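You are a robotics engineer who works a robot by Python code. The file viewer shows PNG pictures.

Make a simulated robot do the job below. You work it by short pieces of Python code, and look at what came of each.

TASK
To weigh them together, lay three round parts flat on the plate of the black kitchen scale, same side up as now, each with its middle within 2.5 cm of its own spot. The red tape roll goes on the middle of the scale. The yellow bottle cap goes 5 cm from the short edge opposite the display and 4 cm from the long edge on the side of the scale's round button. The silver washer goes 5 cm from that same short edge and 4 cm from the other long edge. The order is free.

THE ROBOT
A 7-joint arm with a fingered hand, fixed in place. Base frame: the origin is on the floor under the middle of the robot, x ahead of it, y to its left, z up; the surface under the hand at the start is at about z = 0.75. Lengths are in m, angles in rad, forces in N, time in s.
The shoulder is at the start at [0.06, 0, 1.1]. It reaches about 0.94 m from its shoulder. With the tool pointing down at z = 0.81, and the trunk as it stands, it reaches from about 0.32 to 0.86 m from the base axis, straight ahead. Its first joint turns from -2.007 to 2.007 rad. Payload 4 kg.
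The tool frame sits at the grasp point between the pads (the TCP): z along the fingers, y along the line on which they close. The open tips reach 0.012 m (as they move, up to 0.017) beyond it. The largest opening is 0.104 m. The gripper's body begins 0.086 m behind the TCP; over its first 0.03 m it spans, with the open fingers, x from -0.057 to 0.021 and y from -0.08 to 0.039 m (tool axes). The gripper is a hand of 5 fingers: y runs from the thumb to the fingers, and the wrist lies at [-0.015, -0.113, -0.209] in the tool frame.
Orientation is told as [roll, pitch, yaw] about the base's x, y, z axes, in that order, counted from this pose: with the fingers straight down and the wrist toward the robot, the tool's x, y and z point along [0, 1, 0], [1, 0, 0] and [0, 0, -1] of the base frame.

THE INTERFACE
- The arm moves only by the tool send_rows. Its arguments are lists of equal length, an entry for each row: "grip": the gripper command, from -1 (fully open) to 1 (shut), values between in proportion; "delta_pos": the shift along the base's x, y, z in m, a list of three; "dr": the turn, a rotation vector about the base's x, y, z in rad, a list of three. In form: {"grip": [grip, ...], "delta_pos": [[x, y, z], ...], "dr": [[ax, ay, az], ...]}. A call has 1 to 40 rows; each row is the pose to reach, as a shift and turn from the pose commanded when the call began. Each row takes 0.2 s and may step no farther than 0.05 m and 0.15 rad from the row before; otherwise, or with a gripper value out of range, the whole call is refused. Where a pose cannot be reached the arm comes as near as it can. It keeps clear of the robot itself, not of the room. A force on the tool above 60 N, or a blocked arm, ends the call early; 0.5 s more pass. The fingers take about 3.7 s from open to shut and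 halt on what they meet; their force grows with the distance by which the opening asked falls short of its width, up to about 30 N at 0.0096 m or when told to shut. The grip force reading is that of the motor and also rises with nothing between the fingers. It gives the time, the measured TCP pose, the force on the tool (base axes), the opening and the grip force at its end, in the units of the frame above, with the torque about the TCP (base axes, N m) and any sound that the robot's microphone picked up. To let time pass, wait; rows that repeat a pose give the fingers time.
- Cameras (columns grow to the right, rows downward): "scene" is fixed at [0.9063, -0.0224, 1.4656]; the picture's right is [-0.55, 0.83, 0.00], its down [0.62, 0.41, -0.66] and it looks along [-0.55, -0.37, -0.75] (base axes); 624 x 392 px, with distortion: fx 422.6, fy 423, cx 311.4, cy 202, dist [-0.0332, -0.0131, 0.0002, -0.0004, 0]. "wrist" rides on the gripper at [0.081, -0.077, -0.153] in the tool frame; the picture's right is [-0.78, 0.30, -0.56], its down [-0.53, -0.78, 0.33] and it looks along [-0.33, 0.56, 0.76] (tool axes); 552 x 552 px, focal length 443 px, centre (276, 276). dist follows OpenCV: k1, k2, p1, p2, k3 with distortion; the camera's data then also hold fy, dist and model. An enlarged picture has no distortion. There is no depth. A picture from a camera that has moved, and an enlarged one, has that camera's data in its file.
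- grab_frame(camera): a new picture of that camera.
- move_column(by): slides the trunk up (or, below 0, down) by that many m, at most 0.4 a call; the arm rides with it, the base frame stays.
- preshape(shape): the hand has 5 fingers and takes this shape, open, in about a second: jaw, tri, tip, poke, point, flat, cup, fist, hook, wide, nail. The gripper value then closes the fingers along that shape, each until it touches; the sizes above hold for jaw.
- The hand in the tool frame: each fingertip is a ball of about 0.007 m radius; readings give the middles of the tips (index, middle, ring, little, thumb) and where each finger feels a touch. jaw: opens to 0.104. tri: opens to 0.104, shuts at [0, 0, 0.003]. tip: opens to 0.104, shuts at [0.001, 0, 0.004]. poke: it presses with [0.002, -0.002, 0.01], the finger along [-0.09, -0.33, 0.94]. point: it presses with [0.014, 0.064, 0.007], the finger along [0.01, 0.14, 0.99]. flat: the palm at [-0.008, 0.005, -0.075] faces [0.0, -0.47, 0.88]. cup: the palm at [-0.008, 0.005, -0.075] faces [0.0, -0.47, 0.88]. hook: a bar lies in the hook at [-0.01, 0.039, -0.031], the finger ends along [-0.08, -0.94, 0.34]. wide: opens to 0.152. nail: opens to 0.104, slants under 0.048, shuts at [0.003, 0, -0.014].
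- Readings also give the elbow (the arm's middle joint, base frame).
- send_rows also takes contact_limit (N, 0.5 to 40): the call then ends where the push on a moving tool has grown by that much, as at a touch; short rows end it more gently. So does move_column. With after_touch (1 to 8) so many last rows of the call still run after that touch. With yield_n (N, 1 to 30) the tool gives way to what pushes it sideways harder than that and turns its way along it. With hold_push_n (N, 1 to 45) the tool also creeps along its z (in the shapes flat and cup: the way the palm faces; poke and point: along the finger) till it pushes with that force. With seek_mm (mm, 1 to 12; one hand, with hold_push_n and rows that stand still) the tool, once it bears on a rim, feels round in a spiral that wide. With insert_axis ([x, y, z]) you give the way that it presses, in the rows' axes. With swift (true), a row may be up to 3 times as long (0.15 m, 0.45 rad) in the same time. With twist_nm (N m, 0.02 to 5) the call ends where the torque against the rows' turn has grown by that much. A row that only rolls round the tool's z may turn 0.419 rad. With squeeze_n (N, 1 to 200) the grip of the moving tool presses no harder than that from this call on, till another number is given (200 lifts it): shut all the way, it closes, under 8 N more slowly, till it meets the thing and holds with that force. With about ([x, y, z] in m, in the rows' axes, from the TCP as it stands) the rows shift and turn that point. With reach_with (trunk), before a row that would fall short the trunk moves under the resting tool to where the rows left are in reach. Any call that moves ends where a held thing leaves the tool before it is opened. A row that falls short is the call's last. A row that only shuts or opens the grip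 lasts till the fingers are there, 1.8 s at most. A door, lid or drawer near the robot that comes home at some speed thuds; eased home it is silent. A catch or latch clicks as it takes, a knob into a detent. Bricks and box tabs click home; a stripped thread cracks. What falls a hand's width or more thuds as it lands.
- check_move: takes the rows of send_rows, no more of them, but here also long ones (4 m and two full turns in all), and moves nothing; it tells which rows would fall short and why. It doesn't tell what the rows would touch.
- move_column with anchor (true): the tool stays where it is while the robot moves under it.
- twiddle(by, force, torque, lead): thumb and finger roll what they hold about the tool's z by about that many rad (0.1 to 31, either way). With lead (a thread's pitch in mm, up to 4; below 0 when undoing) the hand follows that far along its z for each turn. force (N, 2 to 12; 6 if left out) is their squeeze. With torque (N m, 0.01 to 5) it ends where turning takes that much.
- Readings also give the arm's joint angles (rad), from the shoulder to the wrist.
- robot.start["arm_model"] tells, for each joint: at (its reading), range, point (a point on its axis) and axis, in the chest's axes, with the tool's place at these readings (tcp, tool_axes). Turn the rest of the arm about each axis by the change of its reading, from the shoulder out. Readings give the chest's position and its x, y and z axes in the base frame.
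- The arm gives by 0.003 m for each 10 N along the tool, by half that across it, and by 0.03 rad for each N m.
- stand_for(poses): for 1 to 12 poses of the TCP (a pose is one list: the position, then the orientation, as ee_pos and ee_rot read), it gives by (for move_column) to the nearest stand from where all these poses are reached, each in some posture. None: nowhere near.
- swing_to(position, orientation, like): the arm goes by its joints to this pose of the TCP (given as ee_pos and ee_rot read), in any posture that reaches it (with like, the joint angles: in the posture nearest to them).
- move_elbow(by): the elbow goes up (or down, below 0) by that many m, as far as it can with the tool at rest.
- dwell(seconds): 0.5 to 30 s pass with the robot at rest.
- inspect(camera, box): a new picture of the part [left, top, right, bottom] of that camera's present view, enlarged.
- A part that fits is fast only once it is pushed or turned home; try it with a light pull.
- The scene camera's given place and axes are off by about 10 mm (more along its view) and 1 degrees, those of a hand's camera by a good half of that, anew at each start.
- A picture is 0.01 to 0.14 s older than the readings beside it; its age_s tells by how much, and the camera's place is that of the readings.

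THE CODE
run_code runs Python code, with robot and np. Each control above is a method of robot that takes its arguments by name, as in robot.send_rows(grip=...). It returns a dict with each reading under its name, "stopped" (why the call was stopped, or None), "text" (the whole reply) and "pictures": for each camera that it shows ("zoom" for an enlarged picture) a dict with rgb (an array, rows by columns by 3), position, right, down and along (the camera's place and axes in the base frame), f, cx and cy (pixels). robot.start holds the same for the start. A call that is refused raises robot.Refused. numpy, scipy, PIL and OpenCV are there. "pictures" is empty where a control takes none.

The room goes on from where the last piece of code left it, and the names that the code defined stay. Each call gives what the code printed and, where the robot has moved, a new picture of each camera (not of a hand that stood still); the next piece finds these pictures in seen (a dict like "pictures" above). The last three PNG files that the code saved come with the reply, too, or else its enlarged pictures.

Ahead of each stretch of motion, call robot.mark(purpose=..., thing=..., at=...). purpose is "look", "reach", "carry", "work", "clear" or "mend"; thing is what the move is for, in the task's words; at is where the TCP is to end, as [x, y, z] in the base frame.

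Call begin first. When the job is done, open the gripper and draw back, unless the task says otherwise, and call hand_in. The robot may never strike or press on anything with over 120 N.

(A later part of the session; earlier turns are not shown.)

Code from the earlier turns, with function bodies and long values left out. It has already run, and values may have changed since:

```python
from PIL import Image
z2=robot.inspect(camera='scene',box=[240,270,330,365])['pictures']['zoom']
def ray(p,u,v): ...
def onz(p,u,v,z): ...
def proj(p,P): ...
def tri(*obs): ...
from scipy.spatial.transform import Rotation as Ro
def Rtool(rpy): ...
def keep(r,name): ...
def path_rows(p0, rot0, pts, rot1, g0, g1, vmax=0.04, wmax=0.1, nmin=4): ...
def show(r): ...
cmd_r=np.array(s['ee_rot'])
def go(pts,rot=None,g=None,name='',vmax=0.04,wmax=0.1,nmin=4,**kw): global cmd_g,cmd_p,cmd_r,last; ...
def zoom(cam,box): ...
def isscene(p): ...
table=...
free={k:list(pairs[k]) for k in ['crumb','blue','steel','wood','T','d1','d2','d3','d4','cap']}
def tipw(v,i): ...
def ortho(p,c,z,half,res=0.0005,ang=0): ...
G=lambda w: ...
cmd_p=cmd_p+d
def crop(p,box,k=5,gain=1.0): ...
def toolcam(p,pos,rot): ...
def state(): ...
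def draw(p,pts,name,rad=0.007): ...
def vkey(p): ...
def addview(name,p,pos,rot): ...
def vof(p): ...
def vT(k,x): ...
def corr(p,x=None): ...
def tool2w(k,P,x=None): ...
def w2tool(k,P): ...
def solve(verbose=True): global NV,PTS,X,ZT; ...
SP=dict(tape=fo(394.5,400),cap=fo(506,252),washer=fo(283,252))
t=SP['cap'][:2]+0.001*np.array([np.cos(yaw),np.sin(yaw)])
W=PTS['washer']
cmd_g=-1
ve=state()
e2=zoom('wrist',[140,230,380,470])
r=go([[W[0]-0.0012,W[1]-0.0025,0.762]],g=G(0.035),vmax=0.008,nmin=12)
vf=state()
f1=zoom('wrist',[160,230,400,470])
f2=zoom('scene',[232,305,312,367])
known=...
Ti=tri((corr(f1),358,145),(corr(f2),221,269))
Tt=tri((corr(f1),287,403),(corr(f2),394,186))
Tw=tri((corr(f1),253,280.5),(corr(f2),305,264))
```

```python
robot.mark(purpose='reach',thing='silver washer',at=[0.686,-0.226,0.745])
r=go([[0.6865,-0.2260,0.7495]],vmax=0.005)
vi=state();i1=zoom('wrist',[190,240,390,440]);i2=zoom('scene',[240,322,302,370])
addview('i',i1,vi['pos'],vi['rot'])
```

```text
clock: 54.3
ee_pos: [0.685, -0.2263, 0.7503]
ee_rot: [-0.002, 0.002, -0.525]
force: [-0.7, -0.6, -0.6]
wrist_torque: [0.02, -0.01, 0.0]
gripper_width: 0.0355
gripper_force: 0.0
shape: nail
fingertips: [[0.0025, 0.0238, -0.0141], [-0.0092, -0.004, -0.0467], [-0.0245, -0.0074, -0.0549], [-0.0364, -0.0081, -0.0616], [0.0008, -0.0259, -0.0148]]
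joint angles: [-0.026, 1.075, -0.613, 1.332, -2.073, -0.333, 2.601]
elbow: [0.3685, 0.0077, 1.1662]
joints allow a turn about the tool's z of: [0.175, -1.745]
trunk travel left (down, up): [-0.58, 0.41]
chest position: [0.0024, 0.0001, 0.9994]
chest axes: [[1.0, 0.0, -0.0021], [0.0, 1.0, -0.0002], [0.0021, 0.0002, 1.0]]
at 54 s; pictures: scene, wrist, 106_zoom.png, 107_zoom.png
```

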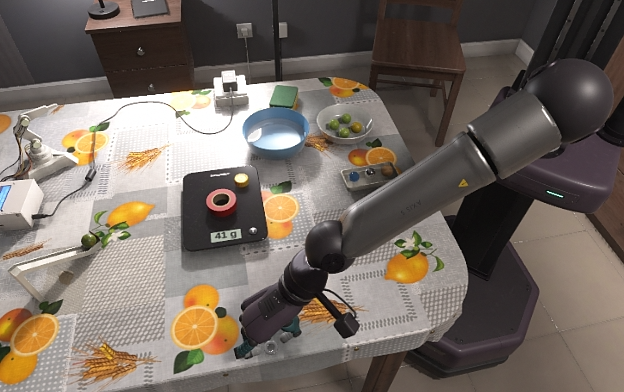

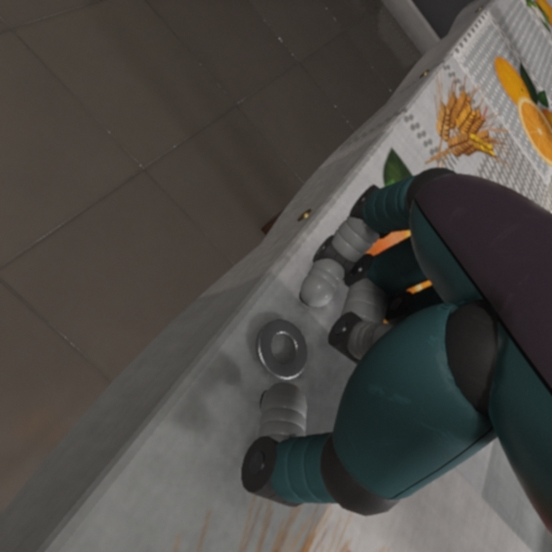

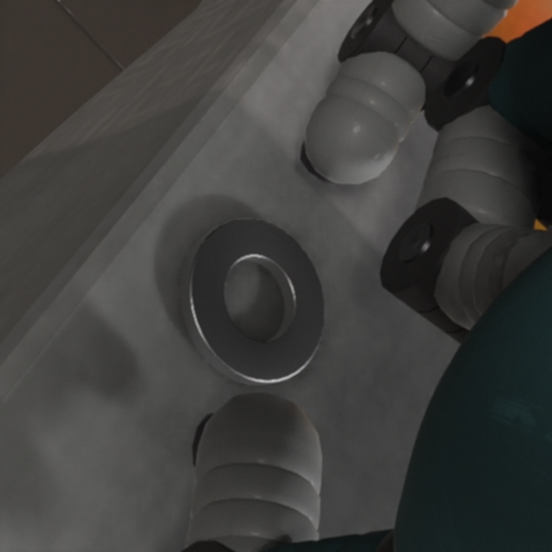

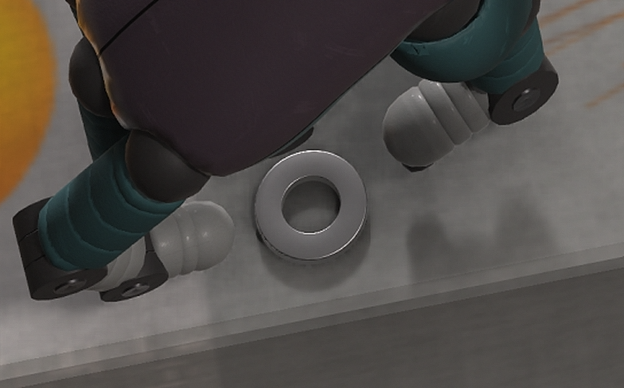

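```python
Z=[[0,0,0]]
r=robot.send_rows(grip=[cmd_g]*5,delta_pos=Z*5,dr=Z*5,hold_push_n=3);last=r;show(r)
if r['mean force'][2]>1.2 or r['force'][2]>1.8:
    r=robot.send_rows(grip=[1]*3,delta_pos=Z*3,dr=Z*3,hold_push_n=3,squeeze_n=5);last=r;cmd_g=1;show(r)
j1=zoom('wrist',[190,240,390,440]);j2=zoom('scene',[240,322,302,370])
```

```text
clock: 55.7
ee_pos: [0.6856, -0.2256, 0.7436]
ee_rot: [-0.001, 0.002, -0.525]
force: [-0.5, 0.4, 0.4]
mean force: [-0.07, -0.1, -0.11]
wrist_torque: [0.0, -0.01, 0.01]
gripper_width: 0.0355
gripper_force: 0.1
shape: nail
fingertips: [[0.0025, 0.0238, -0.0141], [-0.0092, -0.004, -0.0467], [-0.0245, -0.0074, -0.0549], [-0.0364, -0.0081, -0.0616], [0.0008, -0.0259, -0.0148]]
touch: [[0.0047, 0.0207, -0.0076], -, -, -, -]
joint angles: [-0.021, 1.087, -0.604, 1.326, -2.063, -0.323, 2.59]
elbow: [0.37, 0.0041, 1.1658]
joints allow a turn about the tool's z of: [0.175, -1.745]
trunk travel left (down, up): [-0.58, 0.41]
chest position: [0.0024, 0.0001, 0.9994]
chest axes: [[1.0, 0.0, -0.0021], [0.0, 1.0, -0.0002], [0.0021, 0.0002, 1.0]]
at 56 s; pictures: scene, wrist, 110_zoom.png, 111_zoom.png
```

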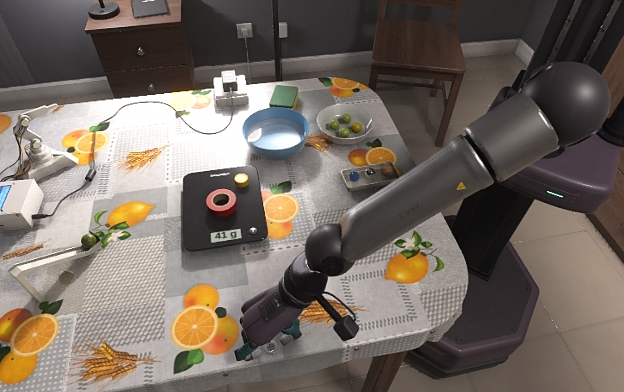

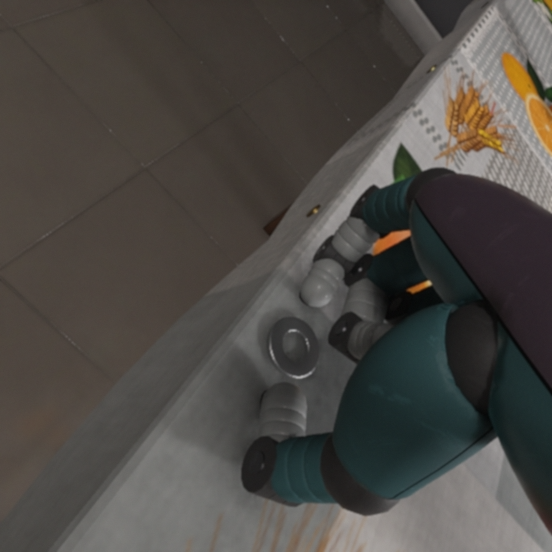

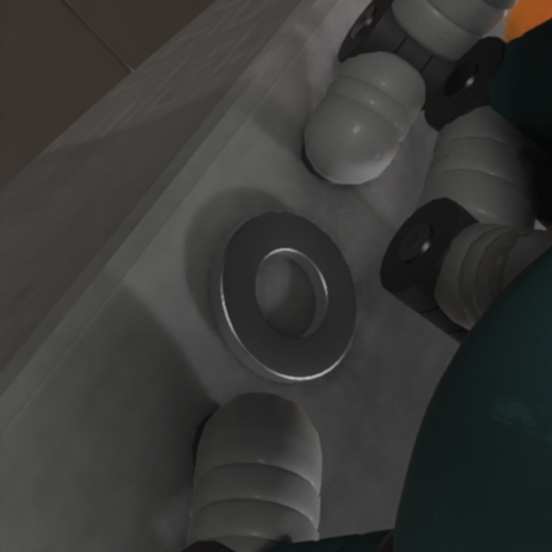

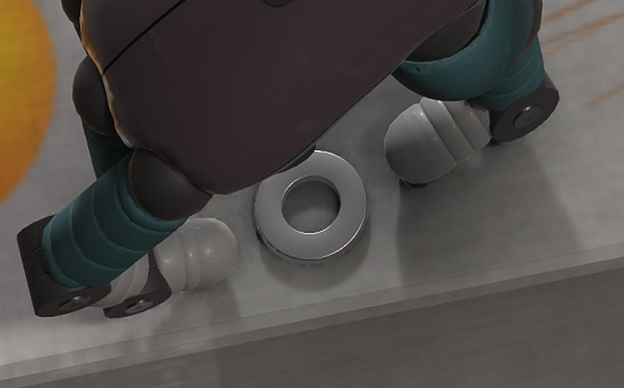

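```python
r=robot.send_rows(grip=[cmd_g]*4,delta_pos=Z*4,dr=Z*4,hold_push_n=3);last=r;show(r)
if not r['stopped'] and (r['mean force'][2]>1.0 or r['force'][2]>1.6):
    r=robot.send_rows(grip=[1]*3,delta_pos=Z*3,dr=Z*3,hold_push_n=3,squeeze_n=5);last=r;cmd_g=1;show(r)
j1=zoom('wrist',[190,240,390,440]);j2=zoom('scene',[240,322,302,370])
```

```text
clock: 56.8
ee_pos: [0.6861, -0.2259, 0.7433]
ee_rot: [-0.001, -0.003, -0.526]
force: [-0.6, -0.2, 2.6]
mean force: [-0.26, -0.07, 2.5]
wrist_torque: [-0.03, -0.05, 0.02]
gripper_width: 0.0349
gripper_force: 0.0
shape: nail
fingertips: [[0.0025, 0.0238, -0.0141], [-0.0092, -0.004, -0.0467], [-0.0245, -0.0074, -0.0549], [-0.0364, -0.0081, -0.0616], [0.0008, -0.0259, -0.0148]]
touch: [[0.0049, 0.0201, -0.0075], -, -, -, -]
joint angles: [-0.019, 1.089, -0.599, 1.326, -2.059, -0.318, 2.587]
elbow: [0.3697, 0.0059, 1.1625]
joints allow a turn about the tool's z of: [0.175, -1.745]
trunk travel left (down, up): [-0.58, 0.41]
chest position: [0.0021, 0.0002, 0.9994]
chest axes: [[1.0, 0.0, -0.0018], [0.0, 1.0, -0.0003], [0.0018, 0.0003, 1.0]]
clock: 59.3
ee_pos: [0.687, -0.225, 0.7428]
ee_rot: [0.0, 0.002, -0.525]
force: [-0.9, 0.3, 1.2]
mean force: [-0.74, 0.16, 3.51]
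wrist_torque: [-0.02, -0.03, 0.0]
gripper_width: 0.0184
gripper_force: 4.8
shape: nail
fingertips: [[0.0033, 0.013, -0.0139], [-0.0098, -0.0028, -0.0563], [-0.025, -0.007, -0.0628], [-0.0356, -0.0071, -0.0679], [0.0022, -0.0211, -0.0147]]
touch: [[0.0023, 0.0083, -0.0078], -, -, -, [-0.0014, -0.0166, -0.0071]]
joint angles: [-0.021, 1.089, -0.604, 1.326, -2.061, -0.323, 2.588]
elbow: [0.3697, 0.0059, 1.1625]
joints allow a turn about the tool's z of: [0.175, -1.745]
trunk travel left (down, up): [-0.58, 0.41]
chest position: [0.0022, 0.0002, 0.9994]
chest axes: [[1.0, 0.0, -0.0019], [0.0, 1.0, -0.0003], [0.0019, 0.0003, 1.0]]
at 59 s; pictures: scene, wrist, 115_zoom.png, 116_zoom.png
```

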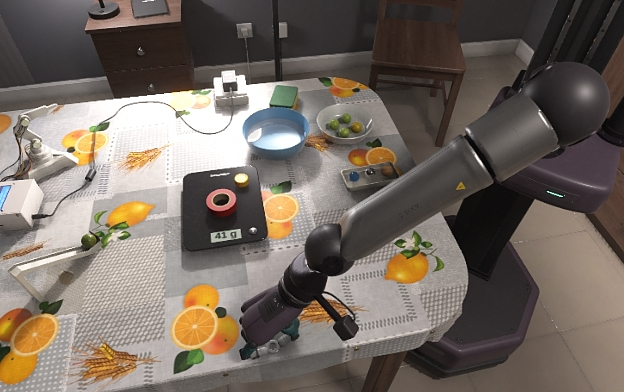

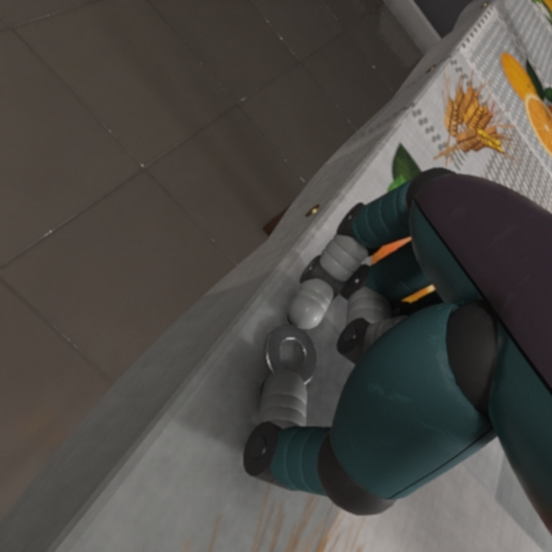

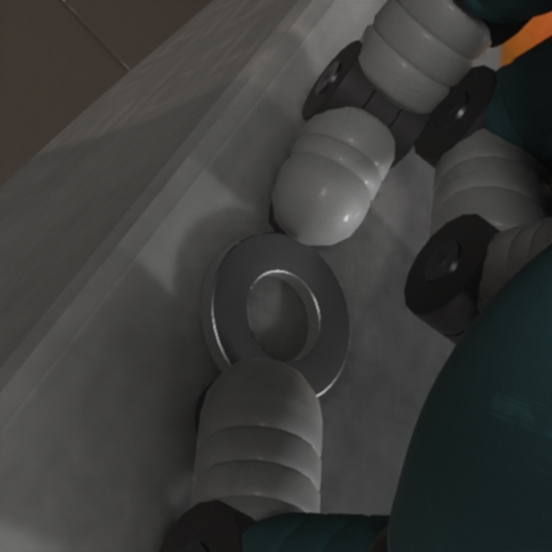

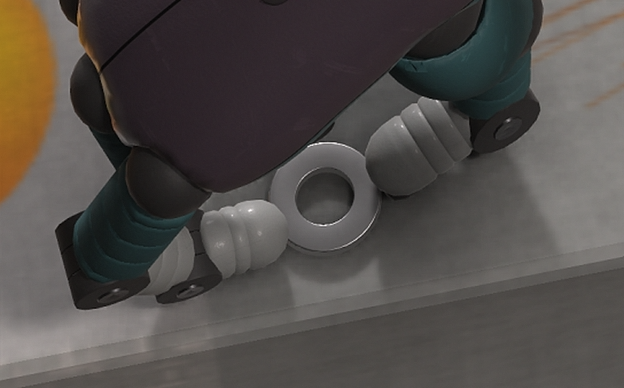

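```python
robot.mark(purpose='carry',thing='silver washer',at=[0.487,-0.570,0.761])
r=robot.send_rows(grip=[1]*3,delta_pos=[[0,0,.006],[0,0,.014],[0,0,.022]],dr=Z*3);last=r;show(r)
cmd_p=np.array(r['ee_pos'])
k1=zoom('wrist',[190,240,390,440]);k2=zoom('scene',[240,318,302,366])
```

```text
clock: 60.4
ee_pos: [0.6856, -0.2266, 0.7652]
ee_rot: [-0.002, 0.002, -0.525]
force: [-0.2, 0.8, -0.3]
wrist_torque: [0.01, 0.0, 0.0]
gripper_width: 0.0183
gripper_force: 4.6
shape: nail
fingertips: [[0.0035, 0.0122, -0.0134], [-0.0085, -0.0015, -0.0571], [-0.024, -0.0057, -0.064], [-0.0373, -0.0066, -0.0692], [0.0022, -0.0211, -0.0147]]
touch: [[0.0023, 0.0076, -0.0076], -, -, -, [-0.0005, -0.0166, -0.0067]]
joint angles: [-0.047, 1.058, -0.653, 1.333, -2.077, -0.367, 2.616]
elbow: [0.3642, 0.0137, 1.1718]
joints allow a turn about the tool's z of: [0.175, -1.745]
trunk travel left (down, up): [-0.58, 0.41]
chest position: [0.0023, 0.0001, 0.9994]
chest axes: [[1.0, 0.0, -0.002], [0.0, 1.0, -0.0002], [0.002, 0.0002, 1.0]]
at 60 s; pictures: scene, wrist, 119_zoom.png, 120_zoom.png
```

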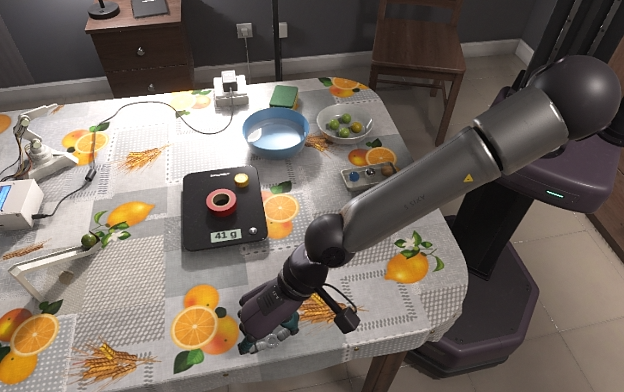

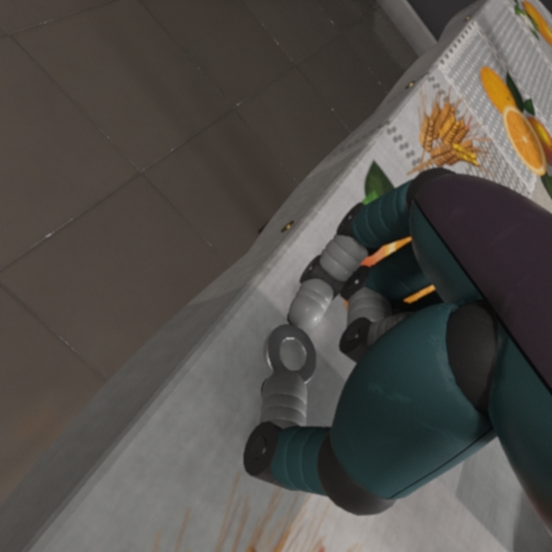

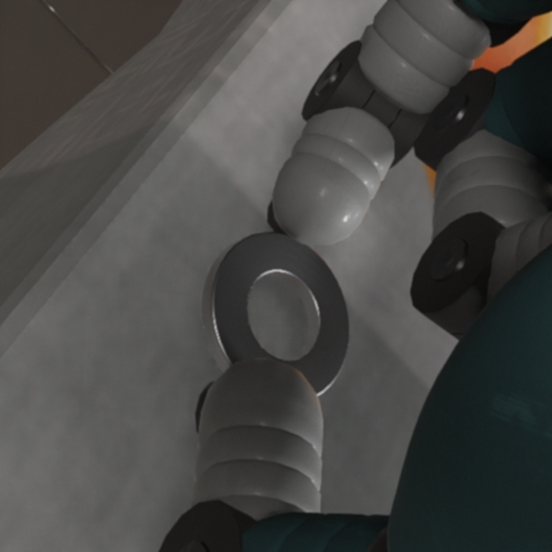

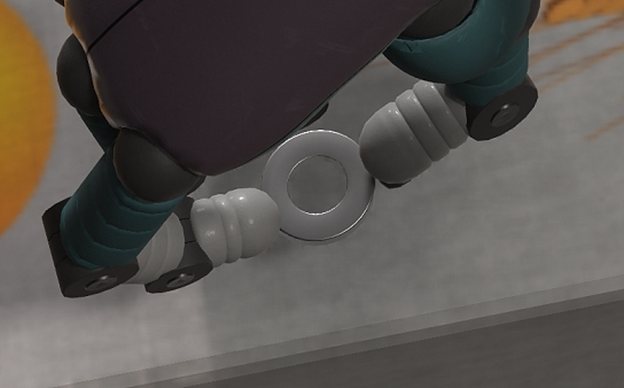

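```python
yaw=-0.80;Rt=Rtool([0,0,yaw]);t=(SP['washer']-Rt@[0.002,-0.0045,0])[:2]
pts=[[0.675,-0.245,0.815],[0.53,-0.54,0.825],[t[0],t[1],0.83],[t[0],t[1],0.769]]
rows=path_rows(list(cmd_p),cmd_r,pts,[0,0,yaw],1,1,vmax=0.03)
cl=[]
for d,dr in zip(rows['delta_pos'],rows['dr']):
    R=Ro.from_rotvec(dr).as_matrix()@Rtool(cmd_r)
    for q in ([0,0,-.015],[0,-.021,-.015],[0,-.047,-.022],[0,.035,-.02]):
        P=cmd_p+d+R@q
        for c,rad,top in((SP['tape'],.033,.789),(SP['cap'],.017,.784)):
            cl.append(np.hypot(max(0,np.linalg.norm((P-c)[:2])-rad),max(0,P[2]-top))-0.010)
print(len(rows['grip']),min(cl))
assert min(cl)>0.008
robot.mark(purpose='carry',thing='silver washer',at=[t[0],t[1],0.761])
r=go(pts,[0,0,yaw],vmax=0.03)
k3=zoom('wrist',[190,240,390,440]);k4=zoom('scene',[170,150,270,230])
```

```text
22 0.017687099027147893
clock: 66.1
ee_pos: [0.4886, -0.5692, 0.7681]
ee_rot: [-0.006, -0.004, -0.803]
force: [0.0, -0.5, 0.6]
wrist_torque: [0.0, 0.01, 0.0]
gripper_width: 0.0189
gripper_force: 5.2
shape: nail
fingertips: [[0.0036, 0.0123, -0.0141], [-0.0085, -0.0015, -0.0571], [-0.0252, -0.0056, -0.0638], [-0.0373, -0.0066, -0.0692], [0.0025, -0.0222, -0.0137]]
touch: [[0.0015, 0.0069, -0.0086], -, -, -, [-0.0021, -0.016, -0.0063]]
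joint angles: [0.679, 1.145, -0.593, 1.086, -1.976, -0.546, 2.271]
elbow: [0.3098, -0.2001, 1.144]
joints allow a turn about the tool's z of: [0.349, -1.047]
trunk travel left (down, up): [-0.58, 0.41]
chest position: [0.0014, -0.0004, 1.0001]
chest axes: [[1.0, 0.0, -0.0015], [0.0, 1.0, 0.0011], [0.0015, -0.0011, 1.0]]
at 66 s; pictures: scene, wrist, 123_zoom.png, 124_zoom.png
```

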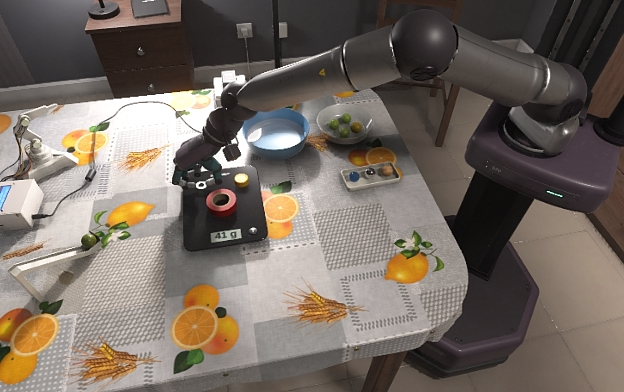

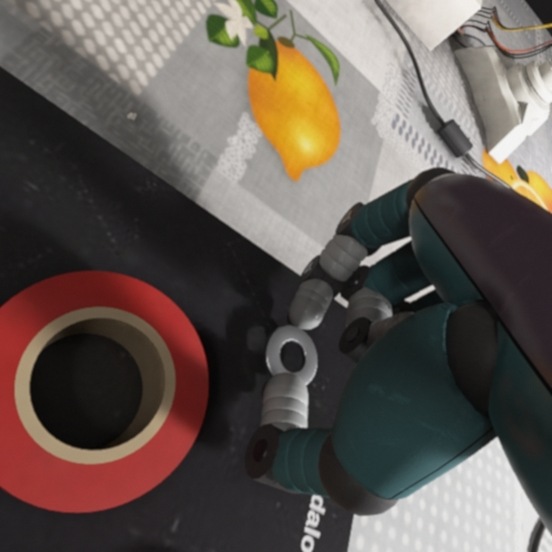

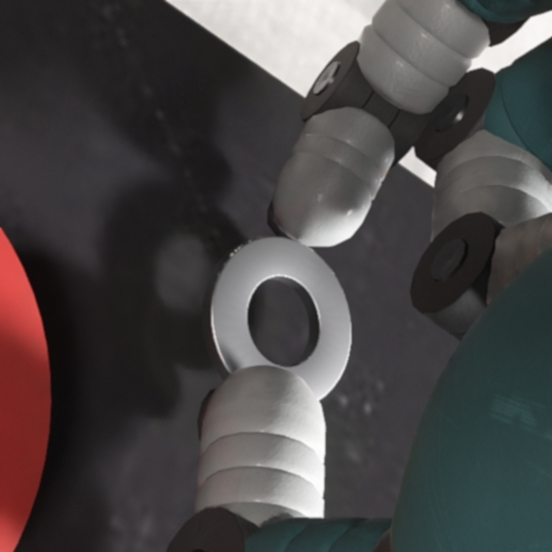

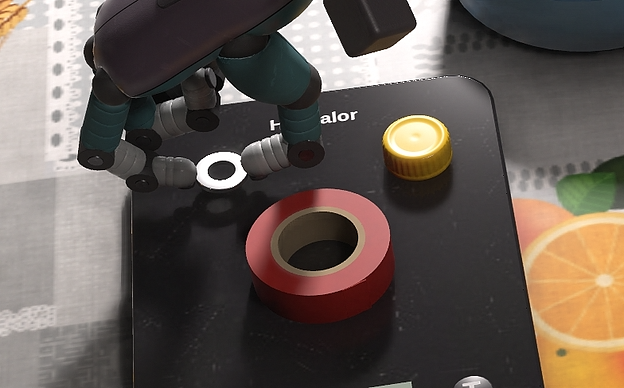

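```python
r=go([[t[0],t[1],0.7600]],vmax=0.002,contact_limit=1.5)
k5=zoom('wrist',[190,240,390,440]);k6=zoom('scene',[165,150,285,265])
```

```text
clock: 68.0
ee_pos: [0.4884, -0.5693, 0.7622]
ee_rot: [-0.006, -0.004, -0.803]
force: [0.1, -0.3, 1.8]
wrist_torque: [0.02, -0.02, -0.02]
gripper_width: 0.0181
gripper_force: 5.5
shape: nail
fingertips: [[0.0029, 0.013, -0.0128], [-0.0085, -0.0015, -0.0571], [-0.0252, -0.0056, -0.0638], [-0.0373, -0.0066, -0.0692], [0.0018, -0.0214, -0.0146]]
touch: [[0.0015, 0.0074, -0.0073], -, -, -, [-0.0011, -0.016, -0.0073]]
joint angles: [0.681, 1.157, -0.59, 1.079, -1.967, -0.539, 2.265]
elbow: [0.3061, -0.2019, 1.1408]
joints allow a turn about the tool's z of: [0.349, -1.047]
trunk travel left (down, up): [-0.58, 0.41]
chest position: [0.0013, -0.0003, 1.0001]
chest axes: [[1.0, 0.0, -0.0014], [0.0, 1.0, 0.001], [0.0014, -0.001, 1.0]]
stopped in row 7: the force on the tool changed by as much as was asked; the commanded pose now lies on the row's line, as far along as the tool got
at 68 s; pictures: scene, wrist, 127_zoom.png, 128_zoom.png
```

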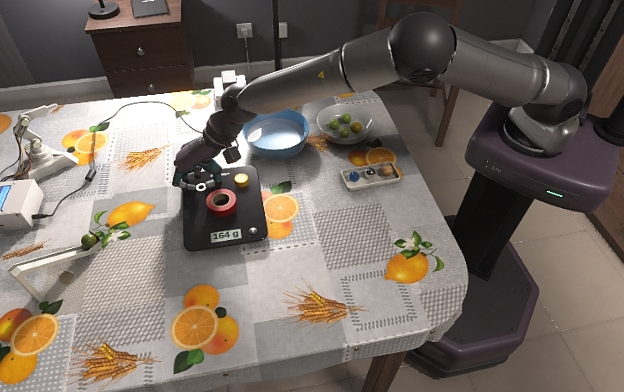

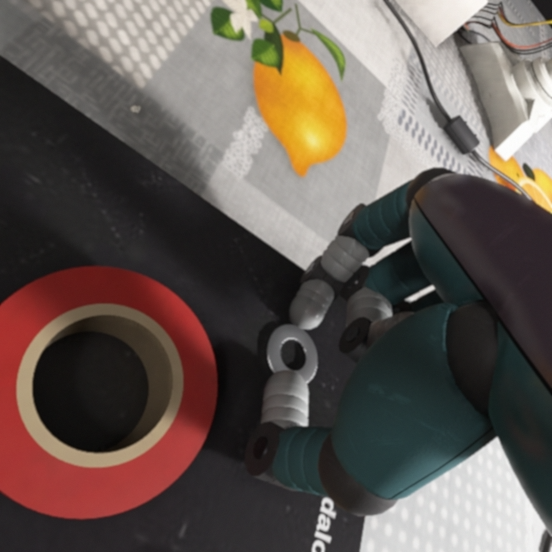

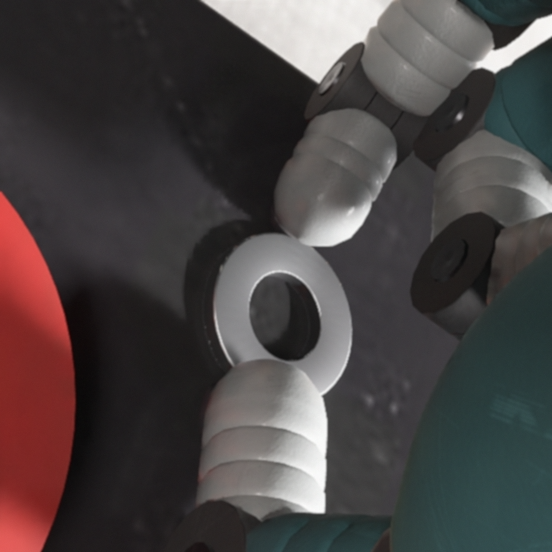

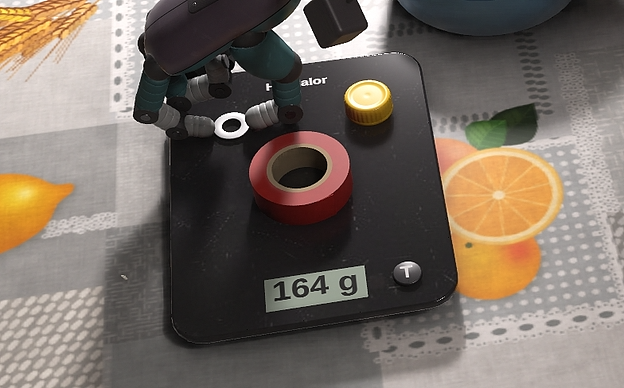

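```python
robot.mark(purpose='clear',thing='silver washer',at=[0.43,-0.53,0.92])
r=robot.send_rows(grip=[G(0.034)],delta_pos=Z,dr=Z);cmd_g=G(0.034);last=r;print(r['gripper_width'],r.get('touch'),r['stopped'],r['force'])
assert r['gripper_width']>0.028
pts=[[cmd_p[0],cmd_p[1],0.82],[cmd_p[0],cmd_p[1],0.87],[0.43,-0.53,0.92]]
rows=path_rows(list(cmd_p),cmd_r,pts,cmd_r,cmd_g,cmd_g,vmax=0.02)
rows['grip']=[cmd_g if d[2]<0.05 else -1 for d in rows['delta_pos']]
r=robot.send_rows(**rows);last=r;show(r)
fin=zoom('scene',[165,150,285,265])
im,fo=ortho(fin,[0.495,-0.505],0.7692,0.15,0.0004,ang=np.pi/4);Image.fromarray(im).save('o.png');Image.fromarray(fin['rgb']).save('a.png')
fin2=zoom('scene',[188,166,258,222]);Image.fromarray(fin2['rgb']).save('b.png')
```

```text
0.0369 [[0.0047, 0.0231, -0.0062], None, None, None, None] None [0.5, 0.0, 0.8]
clock: 72.8
ee_pos: [0.4304, -0.5307, 0.9199]
ee_rot: [-0.006, 0.004, -0.803]
force: [-0.3, 0.3, -0.3]
wrist_torque: [0.01, 0.0, 0.01]
gripper_width: 0.1041
gripper_force: 0.0
shape: nail
fingertips: [[-0.0002, 0.0574, 0.0025], [-0.0085, -0.0023, -0.0466], [-0.0252, -0.007, -0.0554], [-0.0363, -0.0092, -0.0612], [0.0005, -0.0587, 0.002]]
joint angles: [0.571, 0.792, -0.761, 1.323, -2.108, -0.728, 2.304]
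elbow: [0.2685, -0.1318, 1.2474]
joints allow a turn about the tool's z of: [0.524, -1.571]
trunk travel left (down, up): [-0.58, 0.41]
chest position: [0.0012, -0.0001, 0.9999]
chest axes: [[1.0, 0.0, -0.0013], [0.0, 1.0, 0.0008], [0.0013, -0.0008, 1.0]]
at 73 s; pictures: scene, wrist, o.png, a.png, b.png
```

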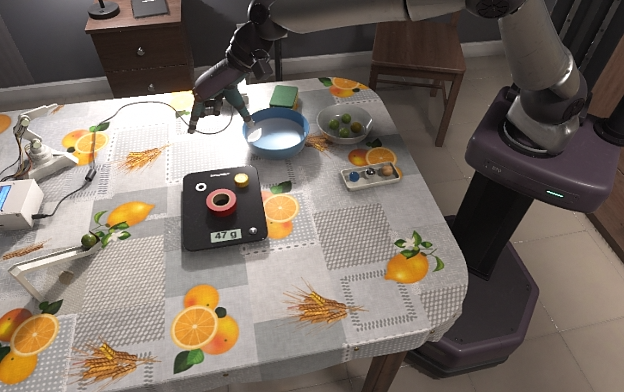

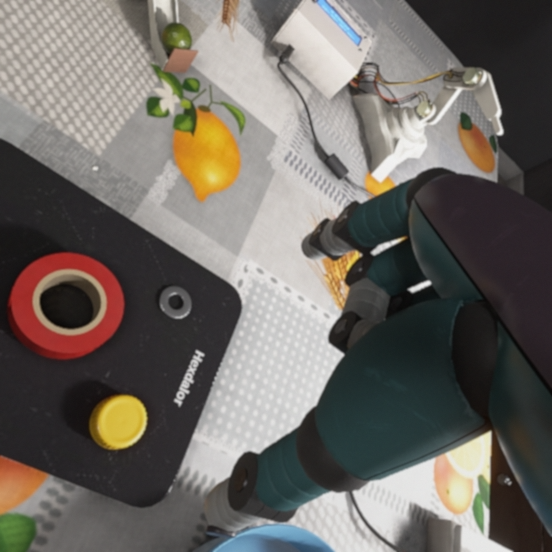

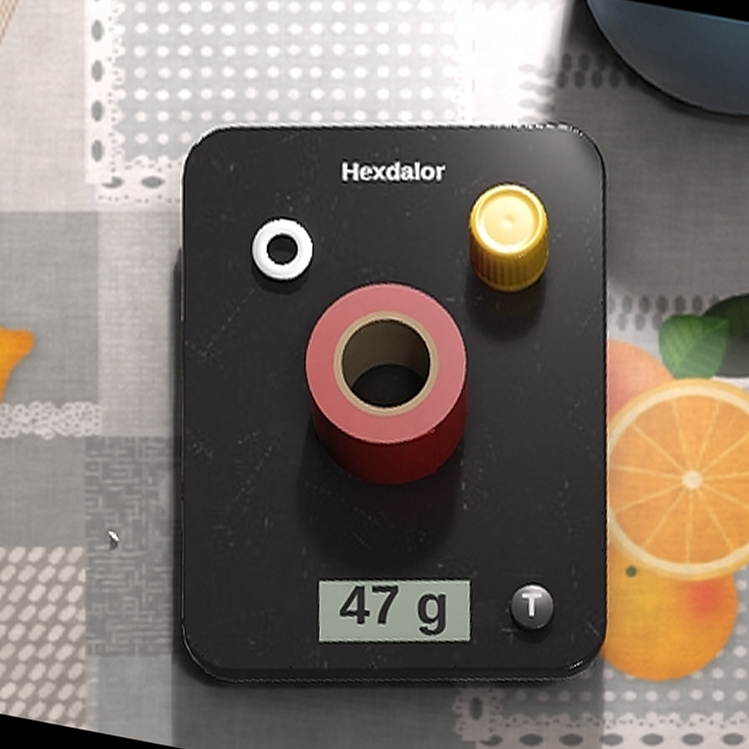

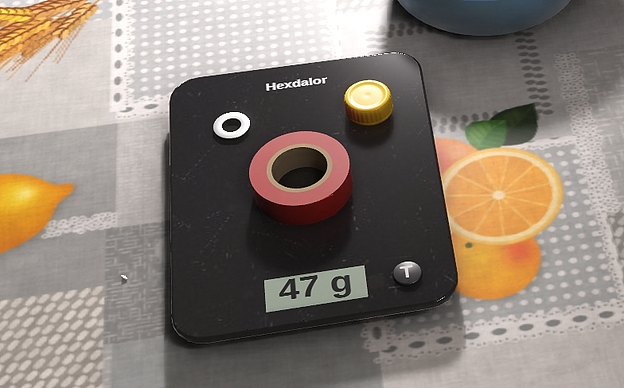

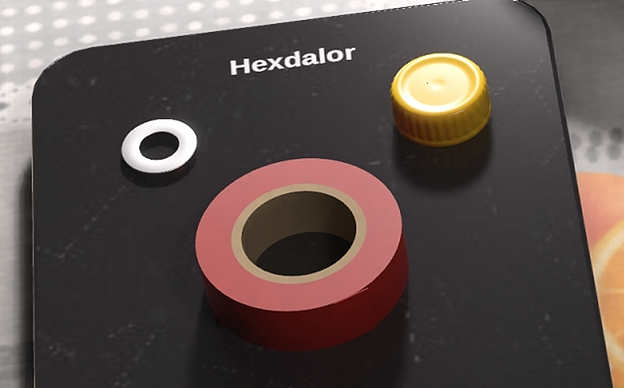

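```python
q=corr(fin2);O=fo(183,126);ex=np.array([-.7071,.7071,0]);ey=np.array([.7071,.7071,0]);Wd=(607-183)*.0004;L=(671-126)*.0004
for n,uv,z,goal in(('tape',(299,232),.788,(Wd/2,L/2)),('cap',(438,83),.783,(Wd-.04,.05)),('washer',(159,145.5),.772,(.04,.05))):
    P=onz(q,*uv,z)-O;a=np.array([P@ex,P@ey]);print(n,a,'off by mm',round(1000*np.linalg.norm(a-goal),1))
```

```text
tape [0.0826 0.1116] off by mm 3.4
cap [0.1301 0.051 ] off by mm 1.1
washer [0.04   0.0519] off by mm 1.9
at 73 s; pictures: none, as the robot has not moved
```

Request:
hand_in()

```text
Handed in.
```

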